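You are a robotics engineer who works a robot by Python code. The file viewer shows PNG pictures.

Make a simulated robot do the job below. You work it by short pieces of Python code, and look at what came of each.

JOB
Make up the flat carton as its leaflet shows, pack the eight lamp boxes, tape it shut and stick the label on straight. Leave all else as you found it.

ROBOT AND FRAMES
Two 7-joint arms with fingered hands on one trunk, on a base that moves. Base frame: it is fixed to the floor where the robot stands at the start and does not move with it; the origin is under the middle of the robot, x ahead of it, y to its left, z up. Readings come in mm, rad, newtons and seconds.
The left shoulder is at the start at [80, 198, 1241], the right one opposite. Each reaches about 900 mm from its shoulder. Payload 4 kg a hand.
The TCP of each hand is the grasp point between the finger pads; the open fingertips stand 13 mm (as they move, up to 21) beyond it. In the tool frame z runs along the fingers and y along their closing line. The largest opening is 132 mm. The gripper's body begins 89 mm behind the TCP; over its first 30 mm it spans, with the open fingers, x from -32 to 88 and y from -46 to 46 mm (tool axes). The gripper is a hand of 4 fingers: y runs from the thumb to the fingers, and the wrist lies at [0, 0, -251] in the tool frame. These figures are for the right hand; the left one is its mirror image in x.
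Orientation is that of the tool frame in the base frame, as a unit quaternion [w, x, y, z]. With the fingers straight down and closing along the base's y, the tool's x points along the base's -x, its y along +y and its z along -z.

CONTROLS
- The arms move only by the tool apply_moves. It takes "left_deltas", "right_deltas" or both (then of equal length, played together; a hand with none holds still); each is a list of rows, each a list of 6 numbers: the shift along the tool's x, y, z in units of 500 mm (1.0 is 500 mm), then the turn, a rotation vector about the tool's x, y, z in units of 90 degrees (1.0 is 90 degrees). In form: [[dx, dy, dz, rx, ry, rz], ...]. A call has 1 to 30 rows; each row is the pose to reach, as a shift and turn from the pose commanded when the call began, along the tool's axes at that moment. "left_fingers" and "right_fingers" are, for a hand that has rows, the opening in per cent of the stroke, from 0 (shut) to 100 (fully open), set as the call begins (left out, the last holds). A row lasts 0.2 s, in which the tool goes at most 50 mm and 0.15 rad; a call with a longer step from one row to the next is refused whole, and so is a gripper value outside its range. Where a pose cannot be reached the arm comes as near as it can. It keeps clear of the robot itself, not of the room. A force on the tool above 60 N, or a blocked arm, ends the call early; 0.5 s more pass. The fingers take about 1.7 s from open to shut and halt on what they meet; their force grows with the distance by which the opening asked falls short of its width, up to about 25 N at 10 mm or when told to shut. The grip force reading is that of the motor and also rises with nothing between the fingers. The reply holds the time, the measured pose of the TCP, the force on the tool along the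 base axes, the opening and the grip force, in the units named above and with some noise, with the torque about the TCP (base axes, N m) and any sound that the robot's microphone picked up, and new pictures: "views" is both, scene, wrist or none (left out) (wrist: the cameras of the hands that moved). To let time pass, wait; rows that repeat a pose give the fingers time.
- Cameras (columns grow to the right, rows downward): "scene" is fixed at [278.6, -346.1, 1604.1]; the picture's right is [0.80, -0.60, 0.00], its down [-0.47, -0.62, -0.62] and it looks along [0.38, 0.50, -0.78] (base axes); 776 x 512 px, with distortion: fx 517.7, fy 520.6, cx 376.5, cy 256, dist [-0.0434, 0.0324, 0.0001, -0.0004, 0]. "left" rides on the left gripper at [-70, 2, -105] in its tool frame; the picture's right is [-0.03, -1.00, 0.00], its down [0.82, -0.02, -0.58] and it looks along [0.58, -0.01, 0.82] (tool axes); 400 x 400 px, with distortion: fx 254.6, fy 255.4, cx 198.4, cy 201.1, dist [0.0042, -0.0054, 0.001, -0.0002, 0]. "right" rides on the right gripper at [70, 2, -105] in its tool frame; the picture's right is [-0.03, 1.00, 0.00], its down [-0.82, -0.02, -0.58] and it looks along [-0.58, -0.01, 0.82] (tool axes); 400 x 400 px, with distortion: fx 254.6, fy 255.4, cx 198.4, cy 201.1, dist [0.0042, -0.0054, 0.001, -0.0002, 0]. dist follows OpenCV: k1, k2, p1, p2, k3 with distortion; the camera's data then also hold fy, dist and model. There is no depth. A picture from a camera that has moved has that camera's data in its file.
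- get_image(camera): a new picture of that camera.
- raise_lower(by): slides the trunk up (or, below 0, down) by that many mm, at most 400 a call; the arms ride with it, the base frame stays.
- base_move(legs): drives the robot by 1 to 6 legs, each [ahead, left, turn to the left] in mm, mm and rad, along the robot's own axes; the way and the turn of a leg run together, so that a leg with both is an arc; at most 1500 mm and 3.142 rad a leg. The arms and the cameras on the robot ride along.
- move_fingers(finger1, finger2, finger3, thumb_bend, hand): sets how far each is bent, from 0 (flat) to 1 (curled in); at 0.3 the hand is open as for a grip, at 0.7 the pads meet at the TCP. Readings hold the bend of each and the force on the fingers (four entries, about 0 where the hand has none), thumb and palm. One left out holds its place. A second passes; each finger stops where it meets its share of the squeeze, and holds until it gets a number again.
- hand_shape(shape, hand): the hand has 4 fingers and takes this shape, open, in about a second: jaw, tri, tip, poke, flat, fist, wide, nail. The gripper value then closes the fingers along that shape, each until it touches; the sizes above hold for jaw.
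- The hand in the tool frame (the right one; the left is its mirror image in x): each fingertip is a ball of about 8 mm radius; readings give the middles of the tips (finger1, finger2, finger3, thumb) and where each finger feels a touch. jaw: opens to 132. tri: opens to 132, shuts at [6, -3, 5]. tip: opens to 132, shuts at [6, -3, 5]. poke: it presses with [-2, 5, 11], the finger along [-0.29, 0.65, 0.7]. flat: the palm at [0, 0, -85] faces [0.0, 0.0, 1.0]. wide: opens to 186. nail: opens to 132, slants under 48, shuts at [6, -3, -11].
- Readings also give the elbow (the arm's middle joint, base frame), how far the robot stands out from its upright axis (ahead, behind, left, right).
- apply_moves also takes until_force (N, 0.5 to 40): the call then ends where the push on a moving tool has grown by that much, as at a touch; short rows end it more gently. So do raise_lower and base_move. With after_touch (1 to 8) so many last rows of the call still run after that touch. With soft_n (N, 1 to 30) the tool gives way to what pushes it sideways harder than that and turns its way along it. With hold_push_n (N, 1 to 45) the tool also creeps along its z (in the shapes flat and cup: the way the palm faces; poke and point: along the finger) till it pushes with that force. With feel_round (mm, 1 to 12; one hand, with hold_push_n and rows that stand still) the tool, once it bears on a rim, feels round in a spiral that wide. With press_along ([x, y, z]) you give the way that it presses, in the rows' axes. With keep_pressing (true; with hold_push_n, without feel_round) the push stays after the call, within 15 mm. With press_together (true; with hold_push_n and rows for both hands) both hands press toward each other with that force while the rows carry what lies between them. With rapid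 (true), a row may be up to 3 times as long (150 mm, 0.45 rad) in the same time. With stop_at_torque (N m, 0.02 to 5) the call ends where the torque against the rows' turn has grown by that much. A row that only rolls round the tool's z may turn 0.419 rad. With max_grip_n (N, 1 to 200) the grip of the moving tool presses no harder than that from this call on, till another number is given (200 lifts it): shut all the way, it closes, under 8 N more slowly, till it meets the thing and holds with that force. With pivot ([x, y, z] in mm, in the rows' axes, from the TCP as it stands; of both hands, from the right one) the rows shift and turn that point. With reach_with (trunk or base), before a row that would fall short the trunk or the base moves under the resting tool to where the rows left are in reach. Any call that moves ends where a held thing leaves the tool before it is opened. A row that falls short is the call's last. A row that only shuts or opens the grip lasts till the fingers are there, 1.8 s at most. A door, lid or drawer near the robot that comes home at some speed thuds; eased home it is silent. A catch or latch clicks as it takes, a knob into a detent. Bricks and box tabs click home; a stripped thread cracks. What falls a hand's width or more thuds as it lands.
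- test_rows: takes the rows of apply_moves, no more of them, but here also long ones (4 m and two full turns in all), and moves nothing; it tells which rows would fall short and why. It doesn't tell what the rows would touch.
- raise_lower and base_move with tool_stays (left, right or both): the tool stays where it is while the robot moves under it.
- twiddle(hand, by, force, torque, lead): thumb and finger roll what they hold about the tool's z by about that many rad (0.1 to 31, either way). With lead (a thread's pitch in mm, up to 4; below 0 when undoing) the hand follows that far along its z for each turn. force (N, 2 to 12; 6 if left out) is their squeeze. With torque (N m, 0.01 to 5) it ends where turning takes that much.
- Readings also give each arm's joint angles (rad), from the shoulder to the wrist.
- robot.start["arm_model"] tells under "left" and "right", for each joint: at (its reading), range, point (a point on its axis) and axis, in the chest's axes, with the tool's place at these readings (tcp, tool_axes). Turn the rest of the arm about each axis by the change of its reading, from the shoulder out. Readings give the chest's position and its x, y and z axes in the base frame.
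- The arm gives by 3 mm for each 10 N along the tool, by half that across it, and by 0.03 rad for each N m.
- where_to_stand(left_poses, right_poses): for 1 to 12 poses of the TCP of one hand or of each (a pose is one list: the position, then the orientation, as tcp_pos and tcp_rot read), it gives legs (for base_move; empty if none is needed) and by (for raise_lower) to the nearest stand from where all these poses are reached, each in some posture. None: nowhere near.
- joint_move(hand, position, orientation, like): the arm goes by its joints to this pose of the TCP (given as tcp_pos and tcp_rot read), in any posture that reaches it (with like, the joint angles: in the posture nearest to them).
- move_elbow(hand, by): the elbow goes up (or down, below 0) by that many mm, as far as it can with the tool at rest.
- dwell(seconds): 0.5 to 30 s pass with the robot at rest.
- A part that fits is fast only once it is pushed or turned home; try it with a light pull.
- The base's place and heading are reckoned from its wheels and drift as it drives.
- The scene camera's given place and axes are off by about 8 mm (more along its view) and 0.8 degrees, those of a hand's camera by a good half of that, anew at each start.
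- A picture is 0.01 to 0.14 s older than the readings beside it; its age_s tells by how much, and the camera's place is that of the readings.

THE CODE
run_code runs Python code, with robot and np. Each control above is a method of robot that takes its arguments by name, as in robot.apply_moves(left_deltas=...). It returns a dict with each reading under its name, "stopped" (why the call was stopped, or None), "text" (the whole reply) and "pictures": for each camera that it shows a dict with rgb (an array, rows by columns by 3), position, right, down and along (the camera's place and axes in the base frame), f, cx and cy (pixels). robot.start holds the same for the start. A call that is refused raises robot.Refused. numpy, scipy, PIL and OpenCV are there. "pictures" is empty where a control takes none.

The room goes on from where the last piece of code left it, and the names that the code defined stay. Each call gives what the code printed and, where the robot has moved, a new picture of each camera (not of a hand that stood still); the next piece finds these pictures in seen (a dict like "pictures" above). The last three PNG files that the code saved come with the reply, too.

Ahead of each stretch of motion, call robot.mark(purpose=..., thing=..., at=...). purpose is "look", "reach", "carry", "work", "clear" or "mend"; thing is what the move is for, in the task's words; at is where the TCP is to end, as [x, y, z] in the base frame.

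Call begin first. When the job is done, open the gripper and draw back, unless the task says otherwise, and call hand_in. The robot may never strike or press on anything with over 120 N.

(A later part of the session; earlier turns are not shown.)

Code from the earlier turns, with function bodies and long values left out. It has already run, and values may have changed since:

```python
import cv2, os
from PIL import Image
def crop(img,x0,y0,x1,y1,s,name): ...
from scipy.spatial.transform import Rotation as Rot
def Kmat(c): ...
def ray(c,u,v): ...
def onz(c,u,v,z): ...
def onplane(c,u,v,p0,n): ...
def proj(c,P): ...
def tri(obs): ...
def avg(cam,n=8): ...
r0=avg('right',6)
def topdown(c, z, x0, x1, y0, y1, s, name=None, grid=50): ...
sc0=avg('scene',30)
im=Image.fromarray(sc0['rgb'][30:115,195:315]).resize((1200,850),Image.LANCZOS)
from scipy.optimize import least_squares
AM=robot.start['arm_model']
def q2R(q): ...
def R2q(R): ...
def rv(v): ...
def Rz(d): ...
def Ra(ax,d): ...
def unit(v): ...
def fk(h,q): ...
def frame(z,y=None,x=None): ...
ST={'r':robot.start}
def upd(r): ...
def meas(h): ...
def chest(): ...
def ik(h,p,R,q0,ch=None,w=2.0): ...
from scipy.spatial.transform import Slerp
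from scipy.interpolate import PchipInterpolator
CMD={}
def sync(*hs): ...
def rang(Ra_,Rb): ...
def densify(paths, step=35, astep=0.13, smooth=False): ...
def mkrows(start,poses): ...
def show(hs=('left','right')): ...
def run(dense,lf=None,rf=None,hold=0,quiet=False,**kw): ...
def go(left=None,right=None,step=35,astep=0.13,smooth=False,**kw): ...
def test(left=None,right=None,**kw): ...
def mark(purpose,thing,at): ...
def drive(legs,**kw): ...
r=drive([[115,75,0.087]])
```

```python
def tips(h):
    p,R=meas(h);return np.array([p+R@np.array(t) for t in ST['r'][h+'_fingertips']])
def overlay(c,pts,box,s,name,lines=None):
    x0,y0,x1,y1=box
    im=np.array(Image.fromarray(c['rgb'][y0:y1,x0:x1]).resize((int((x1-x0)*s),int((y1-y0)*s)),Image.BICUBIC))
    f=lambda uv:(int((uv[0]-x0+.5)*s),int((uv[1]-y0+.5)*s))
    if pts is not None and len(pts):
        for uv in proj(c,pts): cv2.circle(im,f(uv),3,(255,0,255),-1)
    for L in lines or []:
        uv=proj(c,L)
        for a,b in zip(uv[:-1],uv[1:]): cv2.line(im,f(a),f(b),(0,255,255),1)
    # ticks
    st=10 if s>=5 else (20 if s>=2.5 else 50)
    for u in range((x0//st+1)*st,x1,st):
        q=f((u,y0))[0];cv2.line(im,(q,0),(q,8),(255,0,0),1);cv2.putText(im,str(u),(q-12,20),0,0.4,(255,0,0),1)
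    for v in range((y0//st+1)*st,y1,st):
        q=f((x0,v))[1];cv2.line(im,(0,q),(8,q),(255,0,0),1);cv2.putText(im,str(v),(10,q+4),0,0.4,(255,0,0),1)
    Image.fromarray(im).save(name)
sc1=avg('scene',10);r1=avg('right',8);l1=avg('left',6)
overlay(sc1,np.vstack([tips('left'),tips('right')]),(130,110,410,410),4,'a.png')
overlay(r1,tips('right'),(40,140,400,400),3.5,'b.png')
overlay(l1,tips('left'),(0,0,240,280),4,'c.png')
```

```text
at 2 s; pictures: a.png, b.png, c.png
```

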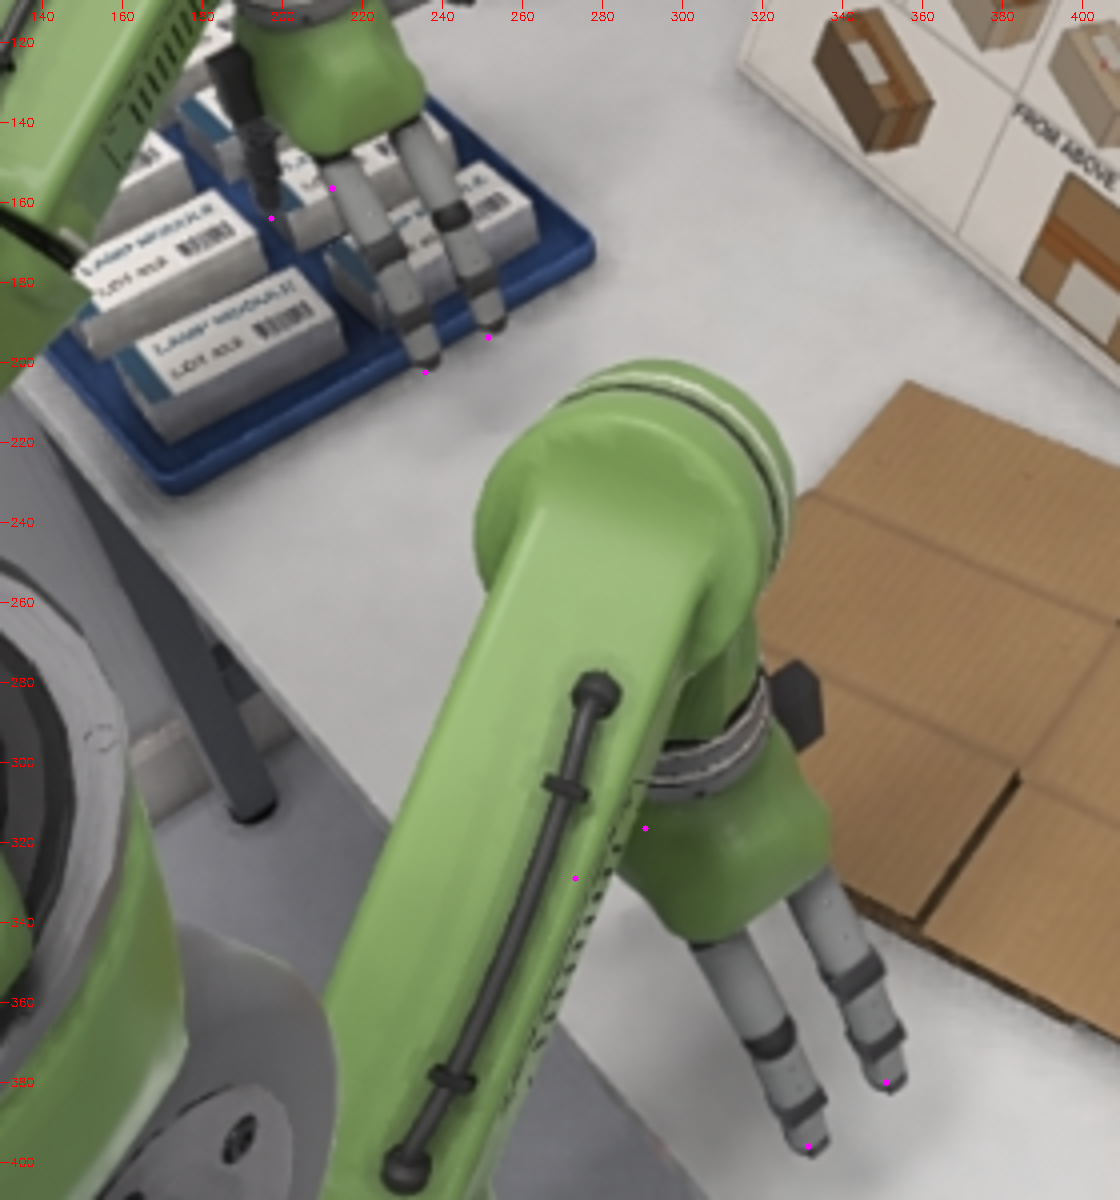

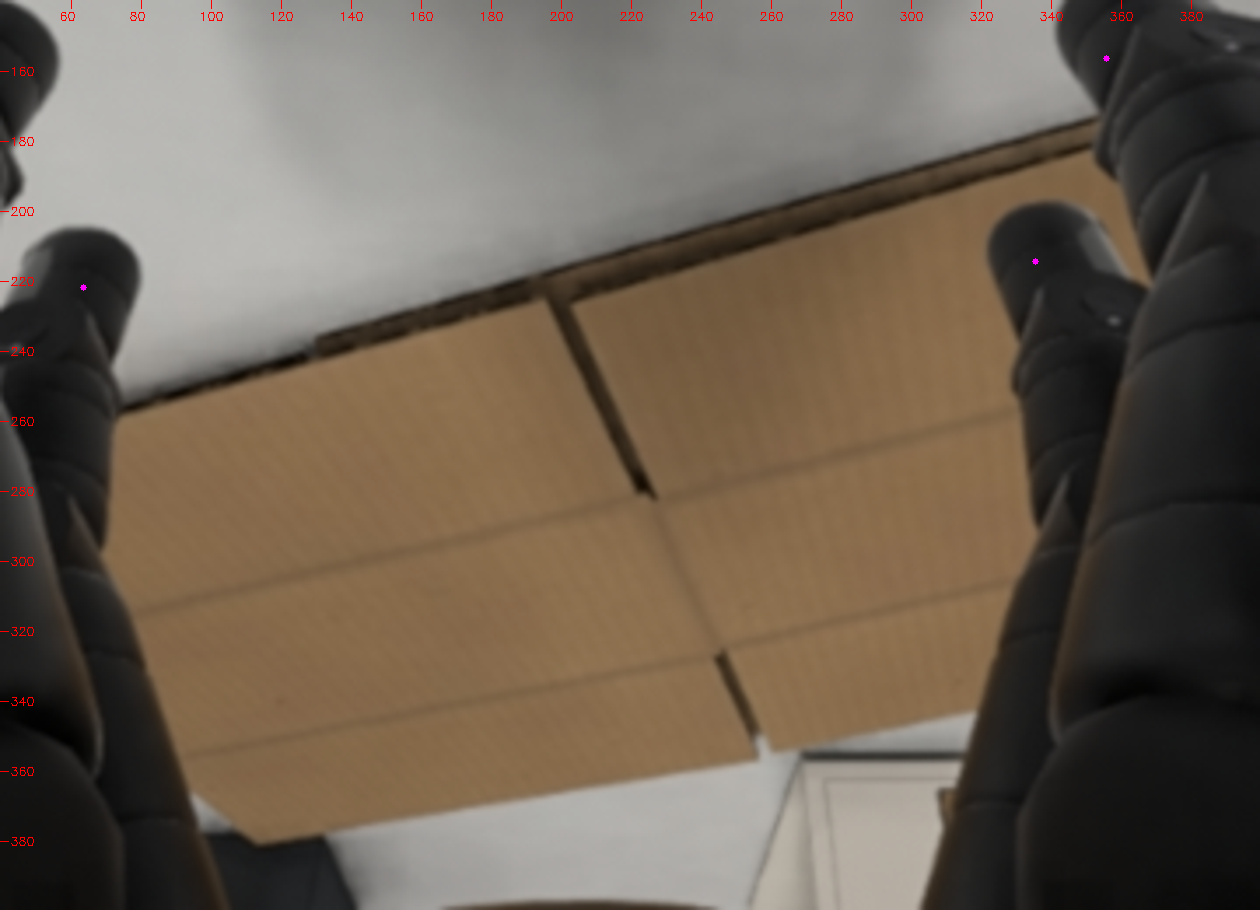

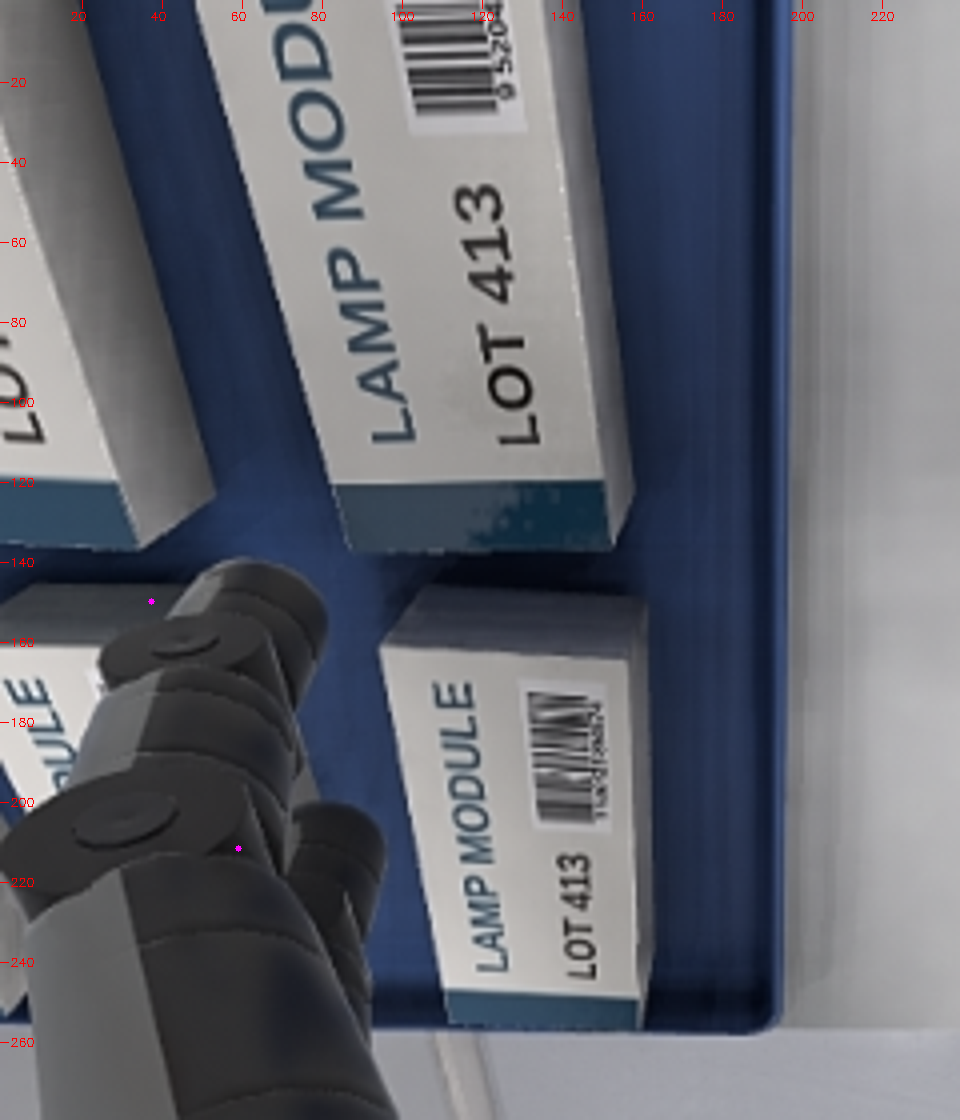

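```python
print('slot in near',tri([(sc1,383.8,303),(r0,307.5,331.5),(r1,225,281)]),tri([(r0,307.5,331.5),(r1,225,281)]))
print('slot in far',tri([(sc0,411.3,264.8),(r1,245.5,326.5)]))
print('FR',tri([(sc0,555,288),(r1,113.5,381)]))
print('bottom slot corner',tri([(r0,234,303),(r1,130,236)]))
print('long flap corner',tri([(r0,290,296.3),(r1,195.3,224.5)]),'short flap corner',tri([(r0,297,296.5),(r1,203,226.5)]))
print('box top corner far-right',tri([(sc1,215,187.5),(l1,156,164.5)]),'near-right',tri([(sc1,168.5,211),(l1,158.7,256.5)]),'far-left',tri([(sc1,203,176.3),(l1,95,161)]),'near-left',tri([(sc1,156.5,198.7),(l1,112,255.5)]))
print('box bottom',tri([(sc1,216,197),(l1,161,148.5)]))
print('tray corner',tri([(sc1,174,232.5),(l1,194,257)]))
e1=unit([0.384,-0.923,0]);e2=np.array([-e1[1],e1[0],0]);UP=np.array([0,0,1.])
Rop=frame([0,0,-1],x=e1)
for h,p in(('left',[572,273,812]),('right',[763,-187,812])):
    for k in range(6):
        q0=np.array(ST['r'][h+'_joint angles']); 
        if k==0:q0[6]=-1.5
        else: q0=np.array([np.random.uniform(*x) for x in AM[h]['range']])
        q,e,a=ik(h,p,Rop,q0,w=0.5);print(h,np.round(q*100),round(e,1),round(a,3))
```

```text
slot in near (array([603.6,  60.3, 811.2]), [3.7, 1.5, 2.3]) (array([600.6,  57.8, 812.1]), [0.2, 0.2])
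slot in far (array([700.4, 100.6, 810.6]), [1.5, 1.5])
FR (array([ 877. , -104.9,  817.4]), [0.1, 0.1])
bottom slot corner (array([545.6, -49.5, 801.5]), [0.3, 0.3])
long flap corner (array([518. ,  18.4, 810.9]), [0.3, 0.3]) short flap corner (array([518.9,  26.6, 811.4]), [0.5, 0.5])
box top corner far-right (array([482. , 477.3, 853.5]), [3.1, 3.1]) near-right (array([379.4, 477.3, 844.3]), [6.7, 6.7]) far-left (array([477.5, 519.8, 853.3]), [6.2, 6.2]) near-left (array([373.4, 522.4, 843.9]), [8.9, 8.9])
box bottom (array([479.5, 478.2, 826.3]), [4.8, 4.8])
tray corner (array([365.8, 440.6, 825.2]), [2.8, 2.8])
left [ -12.  -36.  126.   98.   90. -239. -182.] 0.0 0.0
left [  23. -105.  166.   84. -286.  130.  -49.] 37.6 0.7
left [  23. -105.  166.   84. -286.  130.  -49.] 37.6 0.7
left [-12.  44. -45. 215. 184. 286. -87.] 11.4 0.07
left [-187.  193.  166.  257.  133.   77. -265.] 269.5 0.667
left [  27. -113.  166.   94.   86. -129.  300.] 62.1 0.713
right [  23.   54.   55.   65.  240.  215. -128.] 0.0 0.0
right [  27.   46.  101.    3.   60. -176.  300.] 10.0 0.128
right [  23.   50.   76.   40.  247.  202. -121.] 0.0 0.0
right [ 40.  81. -21. 138. 184. 286. 300.] 107.4 1.276
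right [  23.   52.   93.    9.  255.  186. -113.] 0.0 0.0
right [  23.   97.  -45.  131.  229.  232. -139.] 0.0 0.0
at 2 s; pictures: none, as the robot has not moved
```

```python
A0=np.array([578,241,0.]);C0=np.array([746,-166,0.])
def Rdown(hd): return frame([0,0,-1],x=[np.cos(np.radians(hd)),np.sin(np.radians(hd)),0])
pl=A0-e1*55+UP*860;pr=C0+e1*50+UP*860
p0l=CMD['left'][0];p0r=CMD['right'][0]
L=[];Rr=[]
for s,zz in((.25,905),(.5,905),(.75,892),(1,860)):
    a=p0l+(pl-p0l)*s;a[2]=zz;L.append((a,Rdown(185-252.4*s)))
    b=p0r+(pr-p0r)*s;b[2]=zz;Rr.append((b,Rdown(185+107.6*s)))
t=test(L,Rr)
```

```text
every row is in reach
left fingertips at the last pose, as now bent (base frame): [[480.0, 279.0, 857.0], [494.0, 246.0, 856.0], [630.0, 303.0, 857.0], [616.0, 336.0, 857.0]]
right fingertips at the last pose, as now bent (base frame): [[701.0, -259.0, 855.0], [688.0, -226.0, 855.0], [824.0, -169.0, 856.0], [838.0, -202.0, 856.0]]
at 2 s; pictures: scene
```

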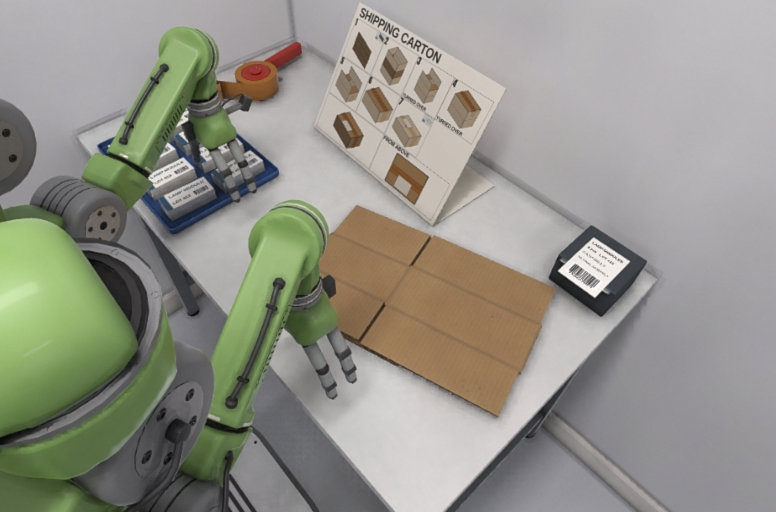

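```python
mark('reach','folded edges of the flat carton',pl)
r=go(L,Rr,astep=0.148,smooth=True,lf=40,rf=40)
print(ST['r']['left_fingertips'],ST['r']['right_fingertips'],ST['r']['left_bend'])
```

```text
>> right hand out of reach, approached as far as the arm can: row 6 (row 6: joint 3, 6 at its end (1 is at the shoulder); short by 14.0 mm and 0.07 rad)
>> left joints allow a turn about the tool's z of: [4.538, -1.396]
>> right joints allow a turn about the tool's z of: [2.793, -3.142]
left p [505.4 418.4 907.1] err [-51.5 126.6  47.1] z [  -0.    0. -100.] x [-70.  71.   0.] F [-1.4, 0.4, -0.2] M [0.01, 0.03, -0.02] open 55.7 ff [0.0, 0.0, 0.1, 0.1, 0.0, 0.1] q [0.3, -0.58, 1.62, 1.03, 1.31, -2.88, 1.71]
right p [479.2 -24.3 903.2] err [-286.   187.9   43.2] z [   0.    0. -100.] x [-92. -39.  -0.] F [0.0, -0.5, 0.9] M [0.01, 0.01, -0.03] open 55.8 ff [0.1, 0.1, 0.0, 0.0, 0.1, 0.0] q [-0.22, -0.98, 1.68, 1.36, 1.85, 2.86, 0.19]
t 3.5 stopped None
[[-18.4, 32.9, 3.9], [17.6, 32.7, 5.2], [17.8, -35.0, 5.0], [-18.3, -38.0, 4.5]] [[18.1, 32.8, 5.4], [-17.8, 33.2, 5.1], [-18.4, -32.8, 5.0], [18.0, -37.6, 4.8]] [0.55, 0.55, 0.55, 0.52]
at 3 s; pictures: scene, right, left
```

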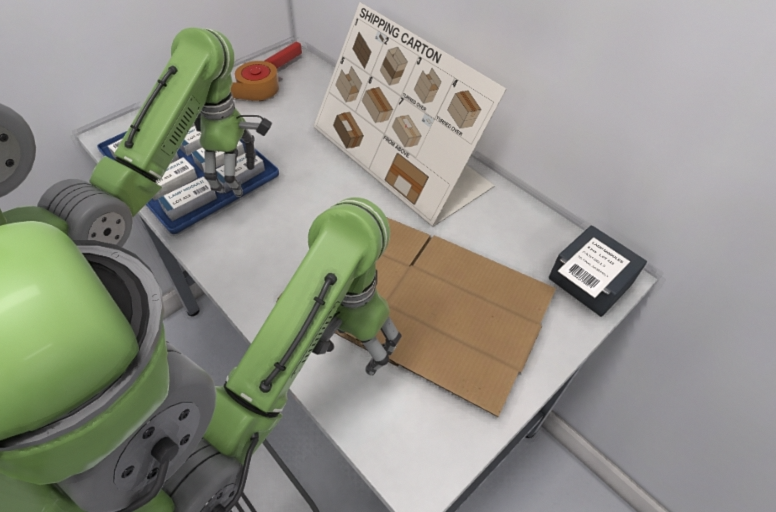

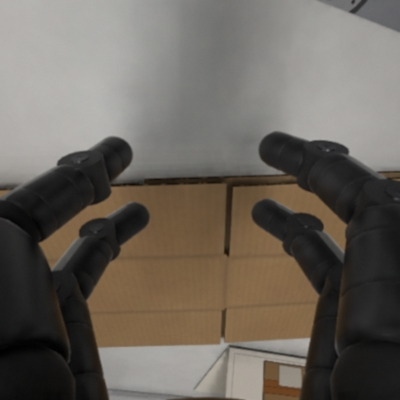

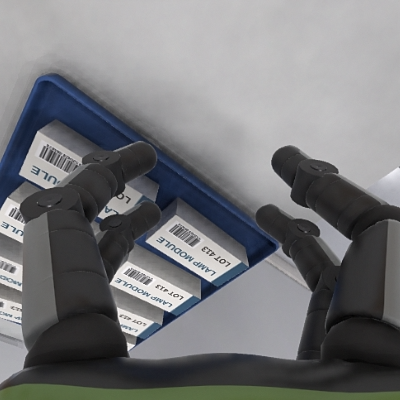

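```python
def dtest(dense,verbose=True):
    hs=list(dense);N=len(dense[hs[0]]);idx=np.unique(np.round(np.linspace(0,N-1,min(N,30))).astype(int))
    r=robot.test_rows(**{h+'_deltas':mkrows(CMD[h],[dense[h][i] for i in idx]) for h in hs})
    ok='every row is in reach' in r['text']
    if not ok and verbose: print('TEST:',r['text'][:900])
    return ok
def run(dense,lf=None,rf=None,hold=0,quiet=False,check=True,**kw):
    hs=list(dense)
    if check and not dtest(dense): raise RuntimeError('not run')
    dense={h:list(dense[h])+[dense[h][-1]]*hold for h in hs};N=len(dense[hs[0]]);i=0
    nc=int(np.ceil(N/30));sz=int(np.ceil(N/nc));short=False
    while i<N:
        a={h+'_deltas':mkrows(CMD[h],dense[h][i:i+sz]) for h in hs}
        if i==0:
            if lf is not None:a['left_fingers']=lf
            if rf is not None:a['right_fingers']=rf
        r=upd(robot.apply_moves(**a,**kw))
        short='out of reach' in r['text']
        for l in r['text'].split('\n'):
            if ':' not in l or not (l.startswith('left_') or l.startswith('right_') or 'joints allow' in l or l.split(':')[0] in('time_s','trunk travel left (down, up)','robot x, y, heading','stands out','chest position','chest axes')):
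                if l.strip():print('>>',l)
        if r['stopped'] or short:
            sync(*hs);print('STOP:',r['stopped']);break
        for h in hs: CMD[h]=dense[h][min(i+sz,N)-1]
        if 'hold_push_n' in kw or 'soft_n' in kw: sync(*hs)
        i+=sz
    if not quiet: show(hs)
    r['ok']=not(r['stopped'] or short)
    if short: raise RuntimeError('fell short')
    return r
sync()
l2=avg('left',5);r2=avg('right',5);sc2=avg('scene',5)
p0l=CMD['left'][0];p0r=CMD['right'][0]
L=[];Rr=[]
for s,zl,zr in((.25,895,872),(.5,880,866),(.75,870,863),(1,860,860)):
    a=p0l+(pl-p0l)*s;a[2]=zl;L.append((a,Rdown(134.6-202*s)))
    b=p0r+(pr-p0r)*s;b[2]=zr;Rr.append((b,Rdown(203+89.6*s)))
r=go(L,Rr,astep=0.148,smooth=True)
print(ST['r']['left_fingertips'],ST['r']['right_fingertips'],ST['r']['left_bend'])
```

```text
left p [558.7 290.6 859.6] err [ 1.8 -1.2 -0.4] z [   0.    0. -100.] x [ 39. -92.  -0.] F [-0.7, 0.6, -0.4] M [0.02, -0.03, -0.03] open 51.5 ff [0.0, 0.0, 0.1, 0.0, 0.1, 0.0] q [-0.07, -0.32, 1.16, 1.24, 1.31, -2.88, -1.45]
right p [ 766.8 -210.8  860.6] err [1.6 1.4 0.6] z [   1.   -0. -100.] x [ 39. -92.   0.] F [-0.5, 0.6, 0.7] M [-0.02, -0.01, 0.01] open 52.2 ff [0.0, 0.0, 0.1, 0.1, 0.0, 0.1] q [0.27, 0.52, 0.88, 0.31, 2.42, 2.11, -1.3]
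t 9.5 stopped None
[[-18.9, 34.6, 5.0], [17.9, 33.8, 4.7], [17.8, -35.0, 5.0], [-17.8, -34.0, 4.6]] [[18.0, 33.3, 6.4], [-17.7, 33.6, 6.2], [-17.8, -33.8, 5.5], [18.3, -34.3, 5.3]] [0.54, 0.54, 0.54, 0.54]
at 9 s; pictures: scene, right, left
```

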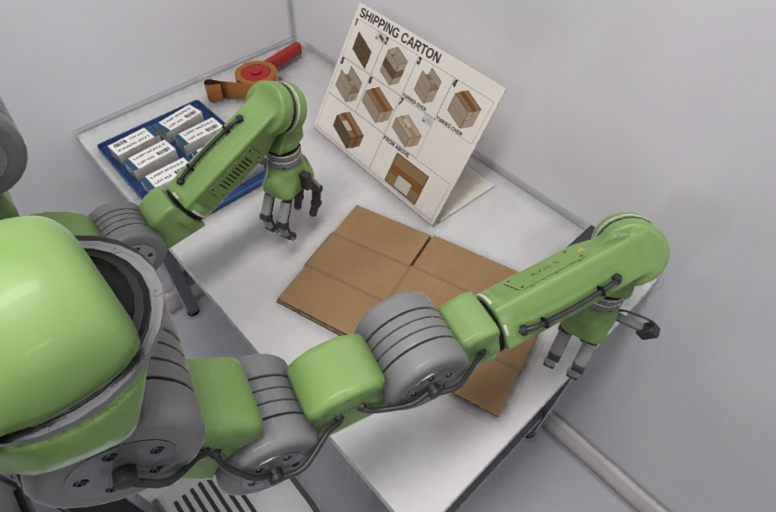

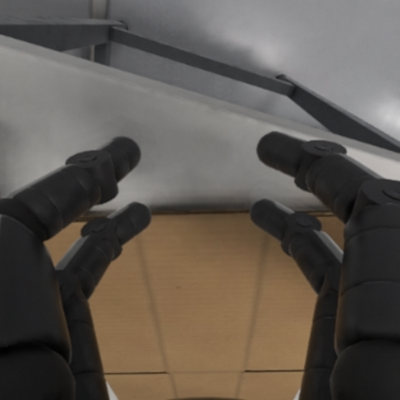

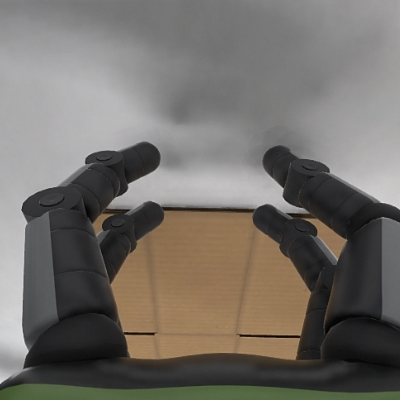

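```python
l3=avg('left',6);r3=avg('right',6);sc3=avg('scene',6)
overlay(l3,tips('left'),(80,180,330,380),4.5,'a.png')
overlay(r3,tips('right'),(60,180,340,400),4.5,'b.png')
overlay(sc3,np.vstack([tips('left'),tips('right')]),(230,150,680,420),3,'c.png')
```

```text
at 9 s; pictures: a.png, b.png, c.png
```

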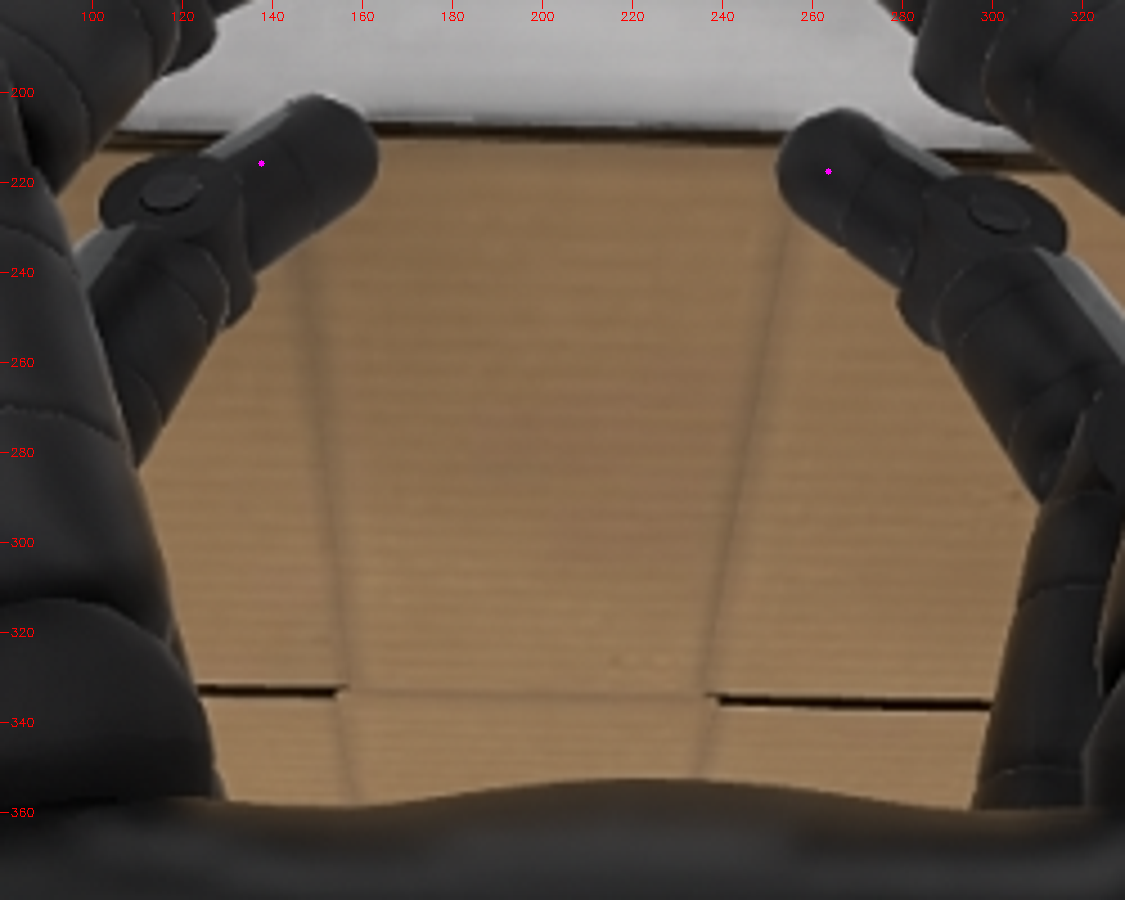

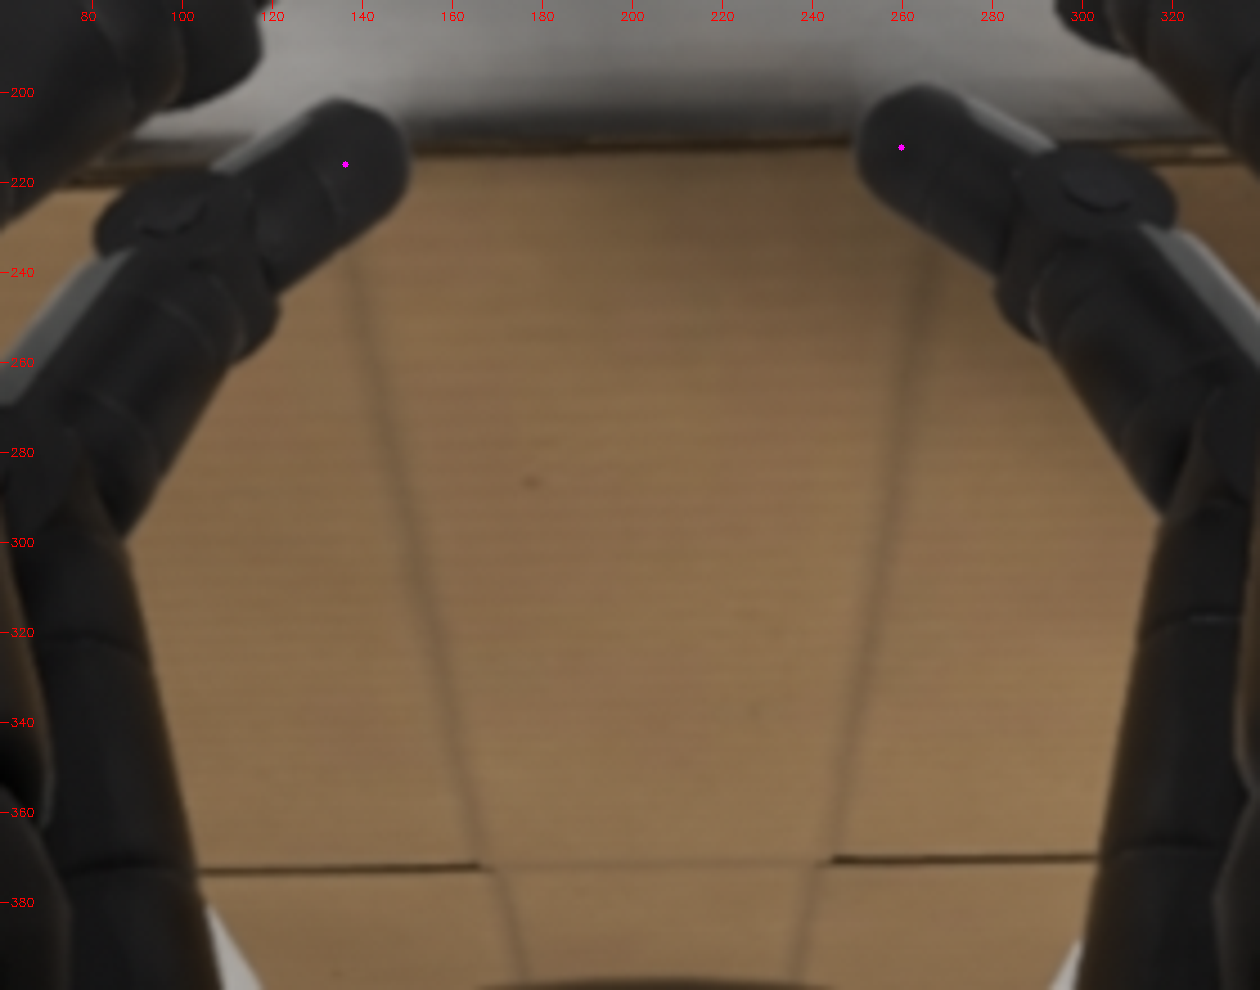

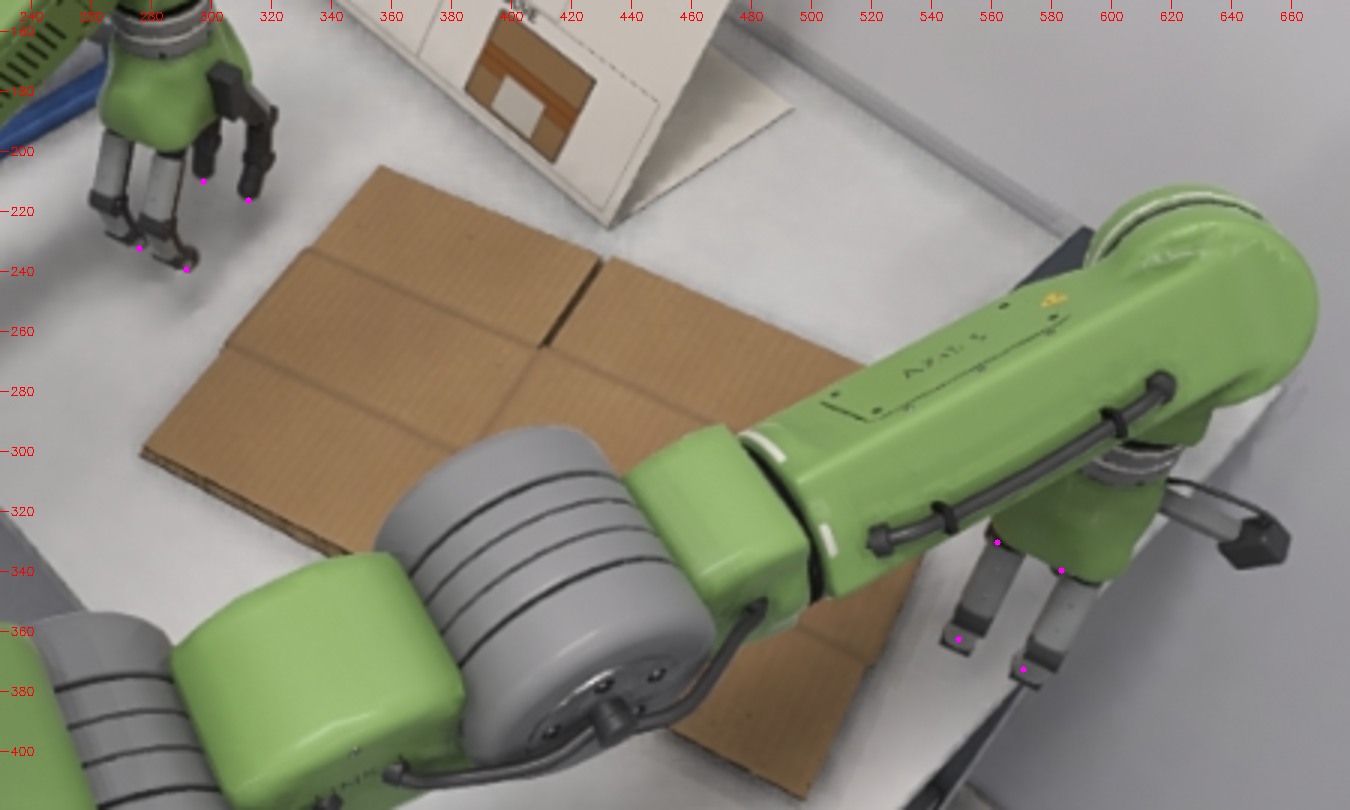

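```python
def cf(p): p=np.array(p);return np.array([(p-A0)@e1,(p-A0)@e2,p[2]])
Bn=tri([(l3,238.5,334.7),(r3,166.5,372.3),(r1,225,281)]);Bf=tri([(l3,155,333),(r3,243.5,370.5),(r1,245.5,326.5)])
print(Bn,Bf,cf(Bn[0]),cf(Bf[0]))
print(tri([(l3,238.5,334.7),(r3,166.5,372.3)]),tri([(l3,155,333),(r3,243.5,370.5)]))
for z in (804,807):
    print(z,'A',[cf(onz(l3,u,v,z)) for u,v in((165,209.8),(250,211.7),(145.5,235),(253,235))])
for z in (811,815):
    print(z,'C',[cf(onz(r3,u,v,z)) for u,v in((152,215.5),(249,213),(137.5,240),(265,240))])
print(cf(meas('left')[0]),cf(meas('right')[0]))
print(ST['r']['right_elbow'],ST['r']['left_elbow'])
```

```text
(array([685.6,  85. , 794.4]), [18.9, 25.3, 41.3]) (array([604.8,  71.5, 828.8]), [13.6, 21.6, 30.9]) [185.4  39.4 794.4] [166.8 -40.4 828.8]
(array([690. , 105.2, 813.2]), [1.0, 1.0]) (array([599.5,  62.1, 811.7]), [5.3, 5.3])
804 A [array([ -0.8, -24.6, 804. ]), array([ -0.7,  42.4, 804. ]), array([ 26.3, -42.3, 804. ]), array([ 24. ,  48.6, 804. ])]
807 A [array([ -3.1, -24.2, 807. ]), array([ -3. ,  41.6, 807. ]), array([ 23.5, -41.6, 807. ]), array([ 21.2,  47.6, 807. ])]
811 C [array([437.3,  37. , 811. ]), array([438.4, -37. , 811. ]), array([412. ,  52.1, 811. ]), array([410.2, -52.7, 811. ])]
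815 C [array([440.4,  36. , 815. ]), array([441.5, -36.1, 815. ]), array([415.8,  50.7, 815. ]), array([414.1, -51.4, 815. ])]
[-53.2   1.2 859.6] [489.7   0.8 860.6]
[460.3, -155.1, 1102.0] [272.2, 286.0, 998.1]
at 9 s; pictures: none, as the robot has not moved
```

```python
def cp(s,t,z): return A0+e1*s+e2*t+UP*z
mark('reach','folded edges of the flat carton',cp(-34,1,812))
r=go([(cp(-37,1,821),Rop)],[(cp(475,0,823),Rop)],step=20,quiet=True)
r=go([(cp(-35,1,803),Rop)],[(cp(473,0,806),Rop)],step=2,until_force=3)
print(tips('left'),tips('right'))
```

```text
>> stopped in row 6 (left hand): the force on the tool changed by as much as was asked; the commanded pose now lies on the row's line, as far along as the tool got
STOP: stopped in row 6 (left hand): the force on the tool changed by as much as was asked; the commanded pose now lies on the row's line, as far along as the tool got
left p [566.1 274.7 814.8] err [0. 0. 0.] z [  -0.    0. -100.] x [ 39. -92.  -0.] F [0.7, -0.1, 0.2] M [-0.01, -0.02, -0.01] open 51.8 ff [0.1, 0.1, 0.1, 0.0, 0.0, 0.0] q [-0.11, -0.26, 0.98, 1.26, 1.06, -2.59, -1.66]
right p [ 760.8 -193.8  814.9] err [0. 0. 0.] z [   0.   -0. -100.] x [ 39. -92.   0.] F [1.0, -0.1, 0.3] M [0.0, 0.03, 0.02] open 52.6 ff [0.1, 0.4, 0.0, 0.0, 0.1, 0.0] q [0.24, 0.47, 0.8, 0.37, 2.47, 2.01, -1.22]
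t 12.4 stopped stopped in row 6 (left hand): the force on the tool changed by as much as was asked; the commanded pose now lies on the row's line, as far along as the tool got
[[526.9 278.8 809.8]
 [541.8 245.2 810. ]
 [605.3 271.8 809.8]
 [590.6 304.2 810.3]] [[ 737.2 -223.4  808.5]
 [ 721.2 -190.8  810. ]
 [ 785.  -164.2  809.4]
 [ 799.5 -197.3  809.7]]
at 12 s; pictures: scene, right, left
```

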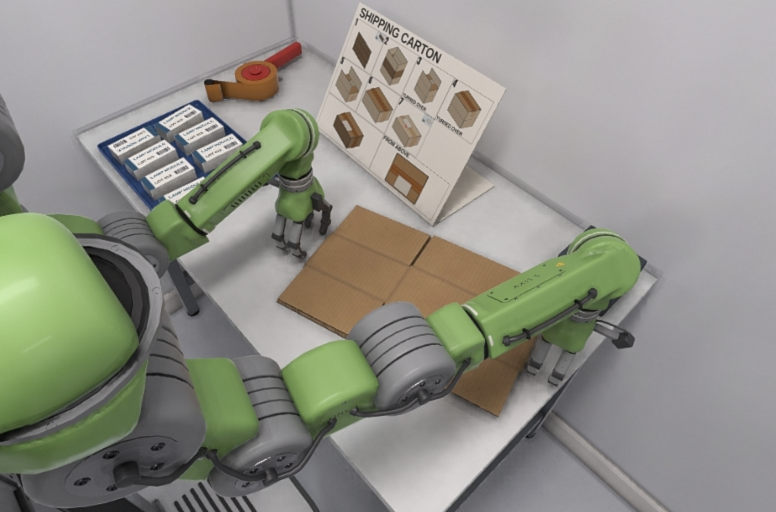

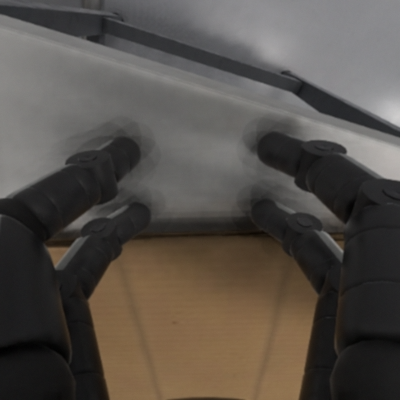

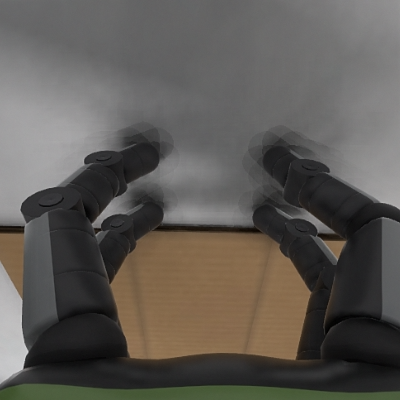

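```python
TZ=801.
mark('work','flat carton: push its folded edges together to open it',cp(455,0,820))
r=go([(cp(-27,1,814.8),Rop),(cp(-27,1,814.8),Rop)],[(cp(465,0,816),Rop),(cp(456,0,819),Rop)],step=1.5,until_force=22,hold=2)
print(cf(meas('left')[0]),cf(meas('right')[0]))
```

```text
left p [567.4 267.6 814.4] err [-1.2  1.3 -0.4] z [  -0.    0. -100.] x [ 39. -92.  -0.] F [-2.9, 5.0, 3.2] M [-0.03, 0.02, 0.05] open 52.1 ff [0.4, 3.5, 3.5, 0.0, 0.0, 0.0] q [-0.13, -0.26, 0.98, 1.25, 1.05, -2.59, -1.65]
right p [ 755.1 -183.4  820.1] err [ 1.9 -3.4  1.1] z [   1.   -1. -100.] x [ 38. -92.   1.] F [2.5, -6.4, 0.0] M [-0.06, -0.03, 0.08] open 52.8 ff [0.0, 4.6, 2.4, 0.0, 0.0, 0.0] q [0.22, 0.42, 0.86, 0.39, 2.45, 2.04, -1.21]
t 15.9 stopped None
[-28.6   0.4 814.4] [459.9   0.5 820.1]
at 16 s; pictures: scene, right, left
```

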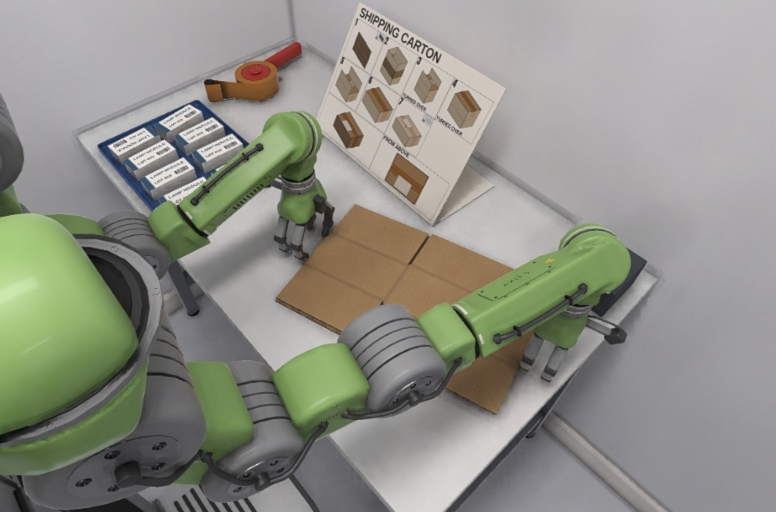

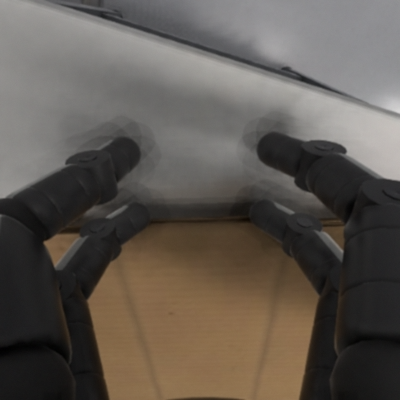

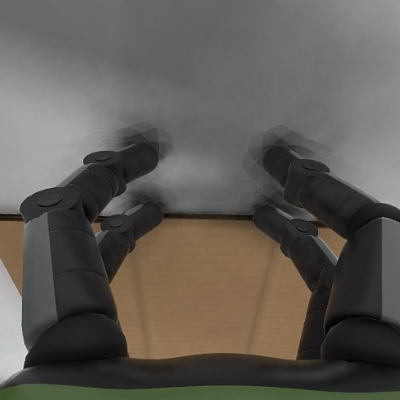

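```python
r=go([(cp(-25,1,815),Rop)],[(cp(444,0,828),Rop)],step=1.8,until_force=22,hold=2)
print(cf(meas('left')[0]),cf(meas('right')[0]));print(ST['r']['right_fingertips'],ST['r']['left_fingertips'])
```

```text
left p [567.7 271.2 817.3] err [-1.6  6.7  2.3] z [  -0.    1. -100.] x [ 39. -92.  -1.] F [-7.0, 20.2, 5.8] M [0.07, 0.03, -0.06] open 51.5 ff [0.1, 12.0, 9.3, 0.1, 0.0, 0.0] q [-0.13, -0.26, 0.98, 1.25, 1.05, -2.6, -1.65]
right p [ 752.3 -177.2  830.9] err [ 3.8 -8.3  2.9] z [   1.   -1. -100.] x [ 38. -92.   1.] F [8.6, -22.4, 0.8] M [-0.13, -0.2, 0.11] open 52.3 ff [0.0, 13.0, 10.4, 0.0, 0.0, 0.0] q [0.21, 0.38, 0.92, 0.41, 2.43, 2.08, -1.22]
t 18.6 stopped None
[-31.8   2.1 817.3] [453.1   0.3 830.9]
[[18.0, 33.3, 6.4], [-18.3, 35.3, 4.8], [-17.9, -33.9, 5.0], [18.3, -34.3, 5.3]] [[-18.9, 34.6, 5.0], [17.9, 33.8, 4.7], [18.2, -33.6, 5.8], [-17.9, -34.5, 5.5]]
at 19 s; pictures: scene, right, left
```

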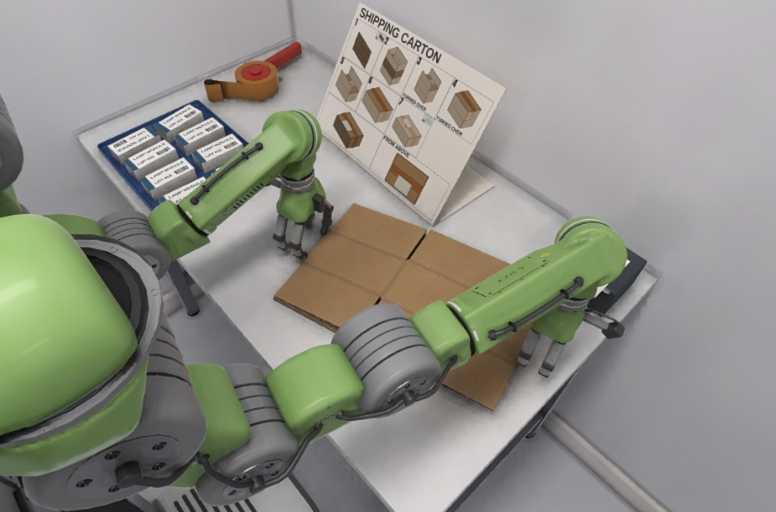

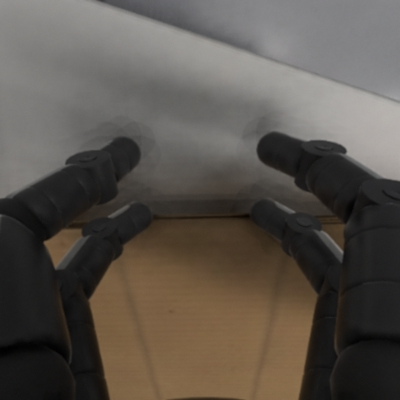

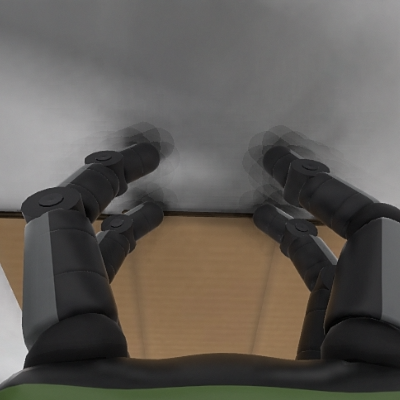

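```python
l4=avg('left',6);r4=avg('right',6);sc4=avg('scene',6)
overlay(l4,tips('left'),(80,180,330,380),4.5,'a.png')
overlay(r4,tips('right'),(60,180,340,400),4.5,'b.png')
overlay(sc4,np.vstack([tips('left'),tips('right')]),(260,190,480,350),5,'c.png')
```

```text
at 19 s; pictures: a.png, b.png, c.png
```

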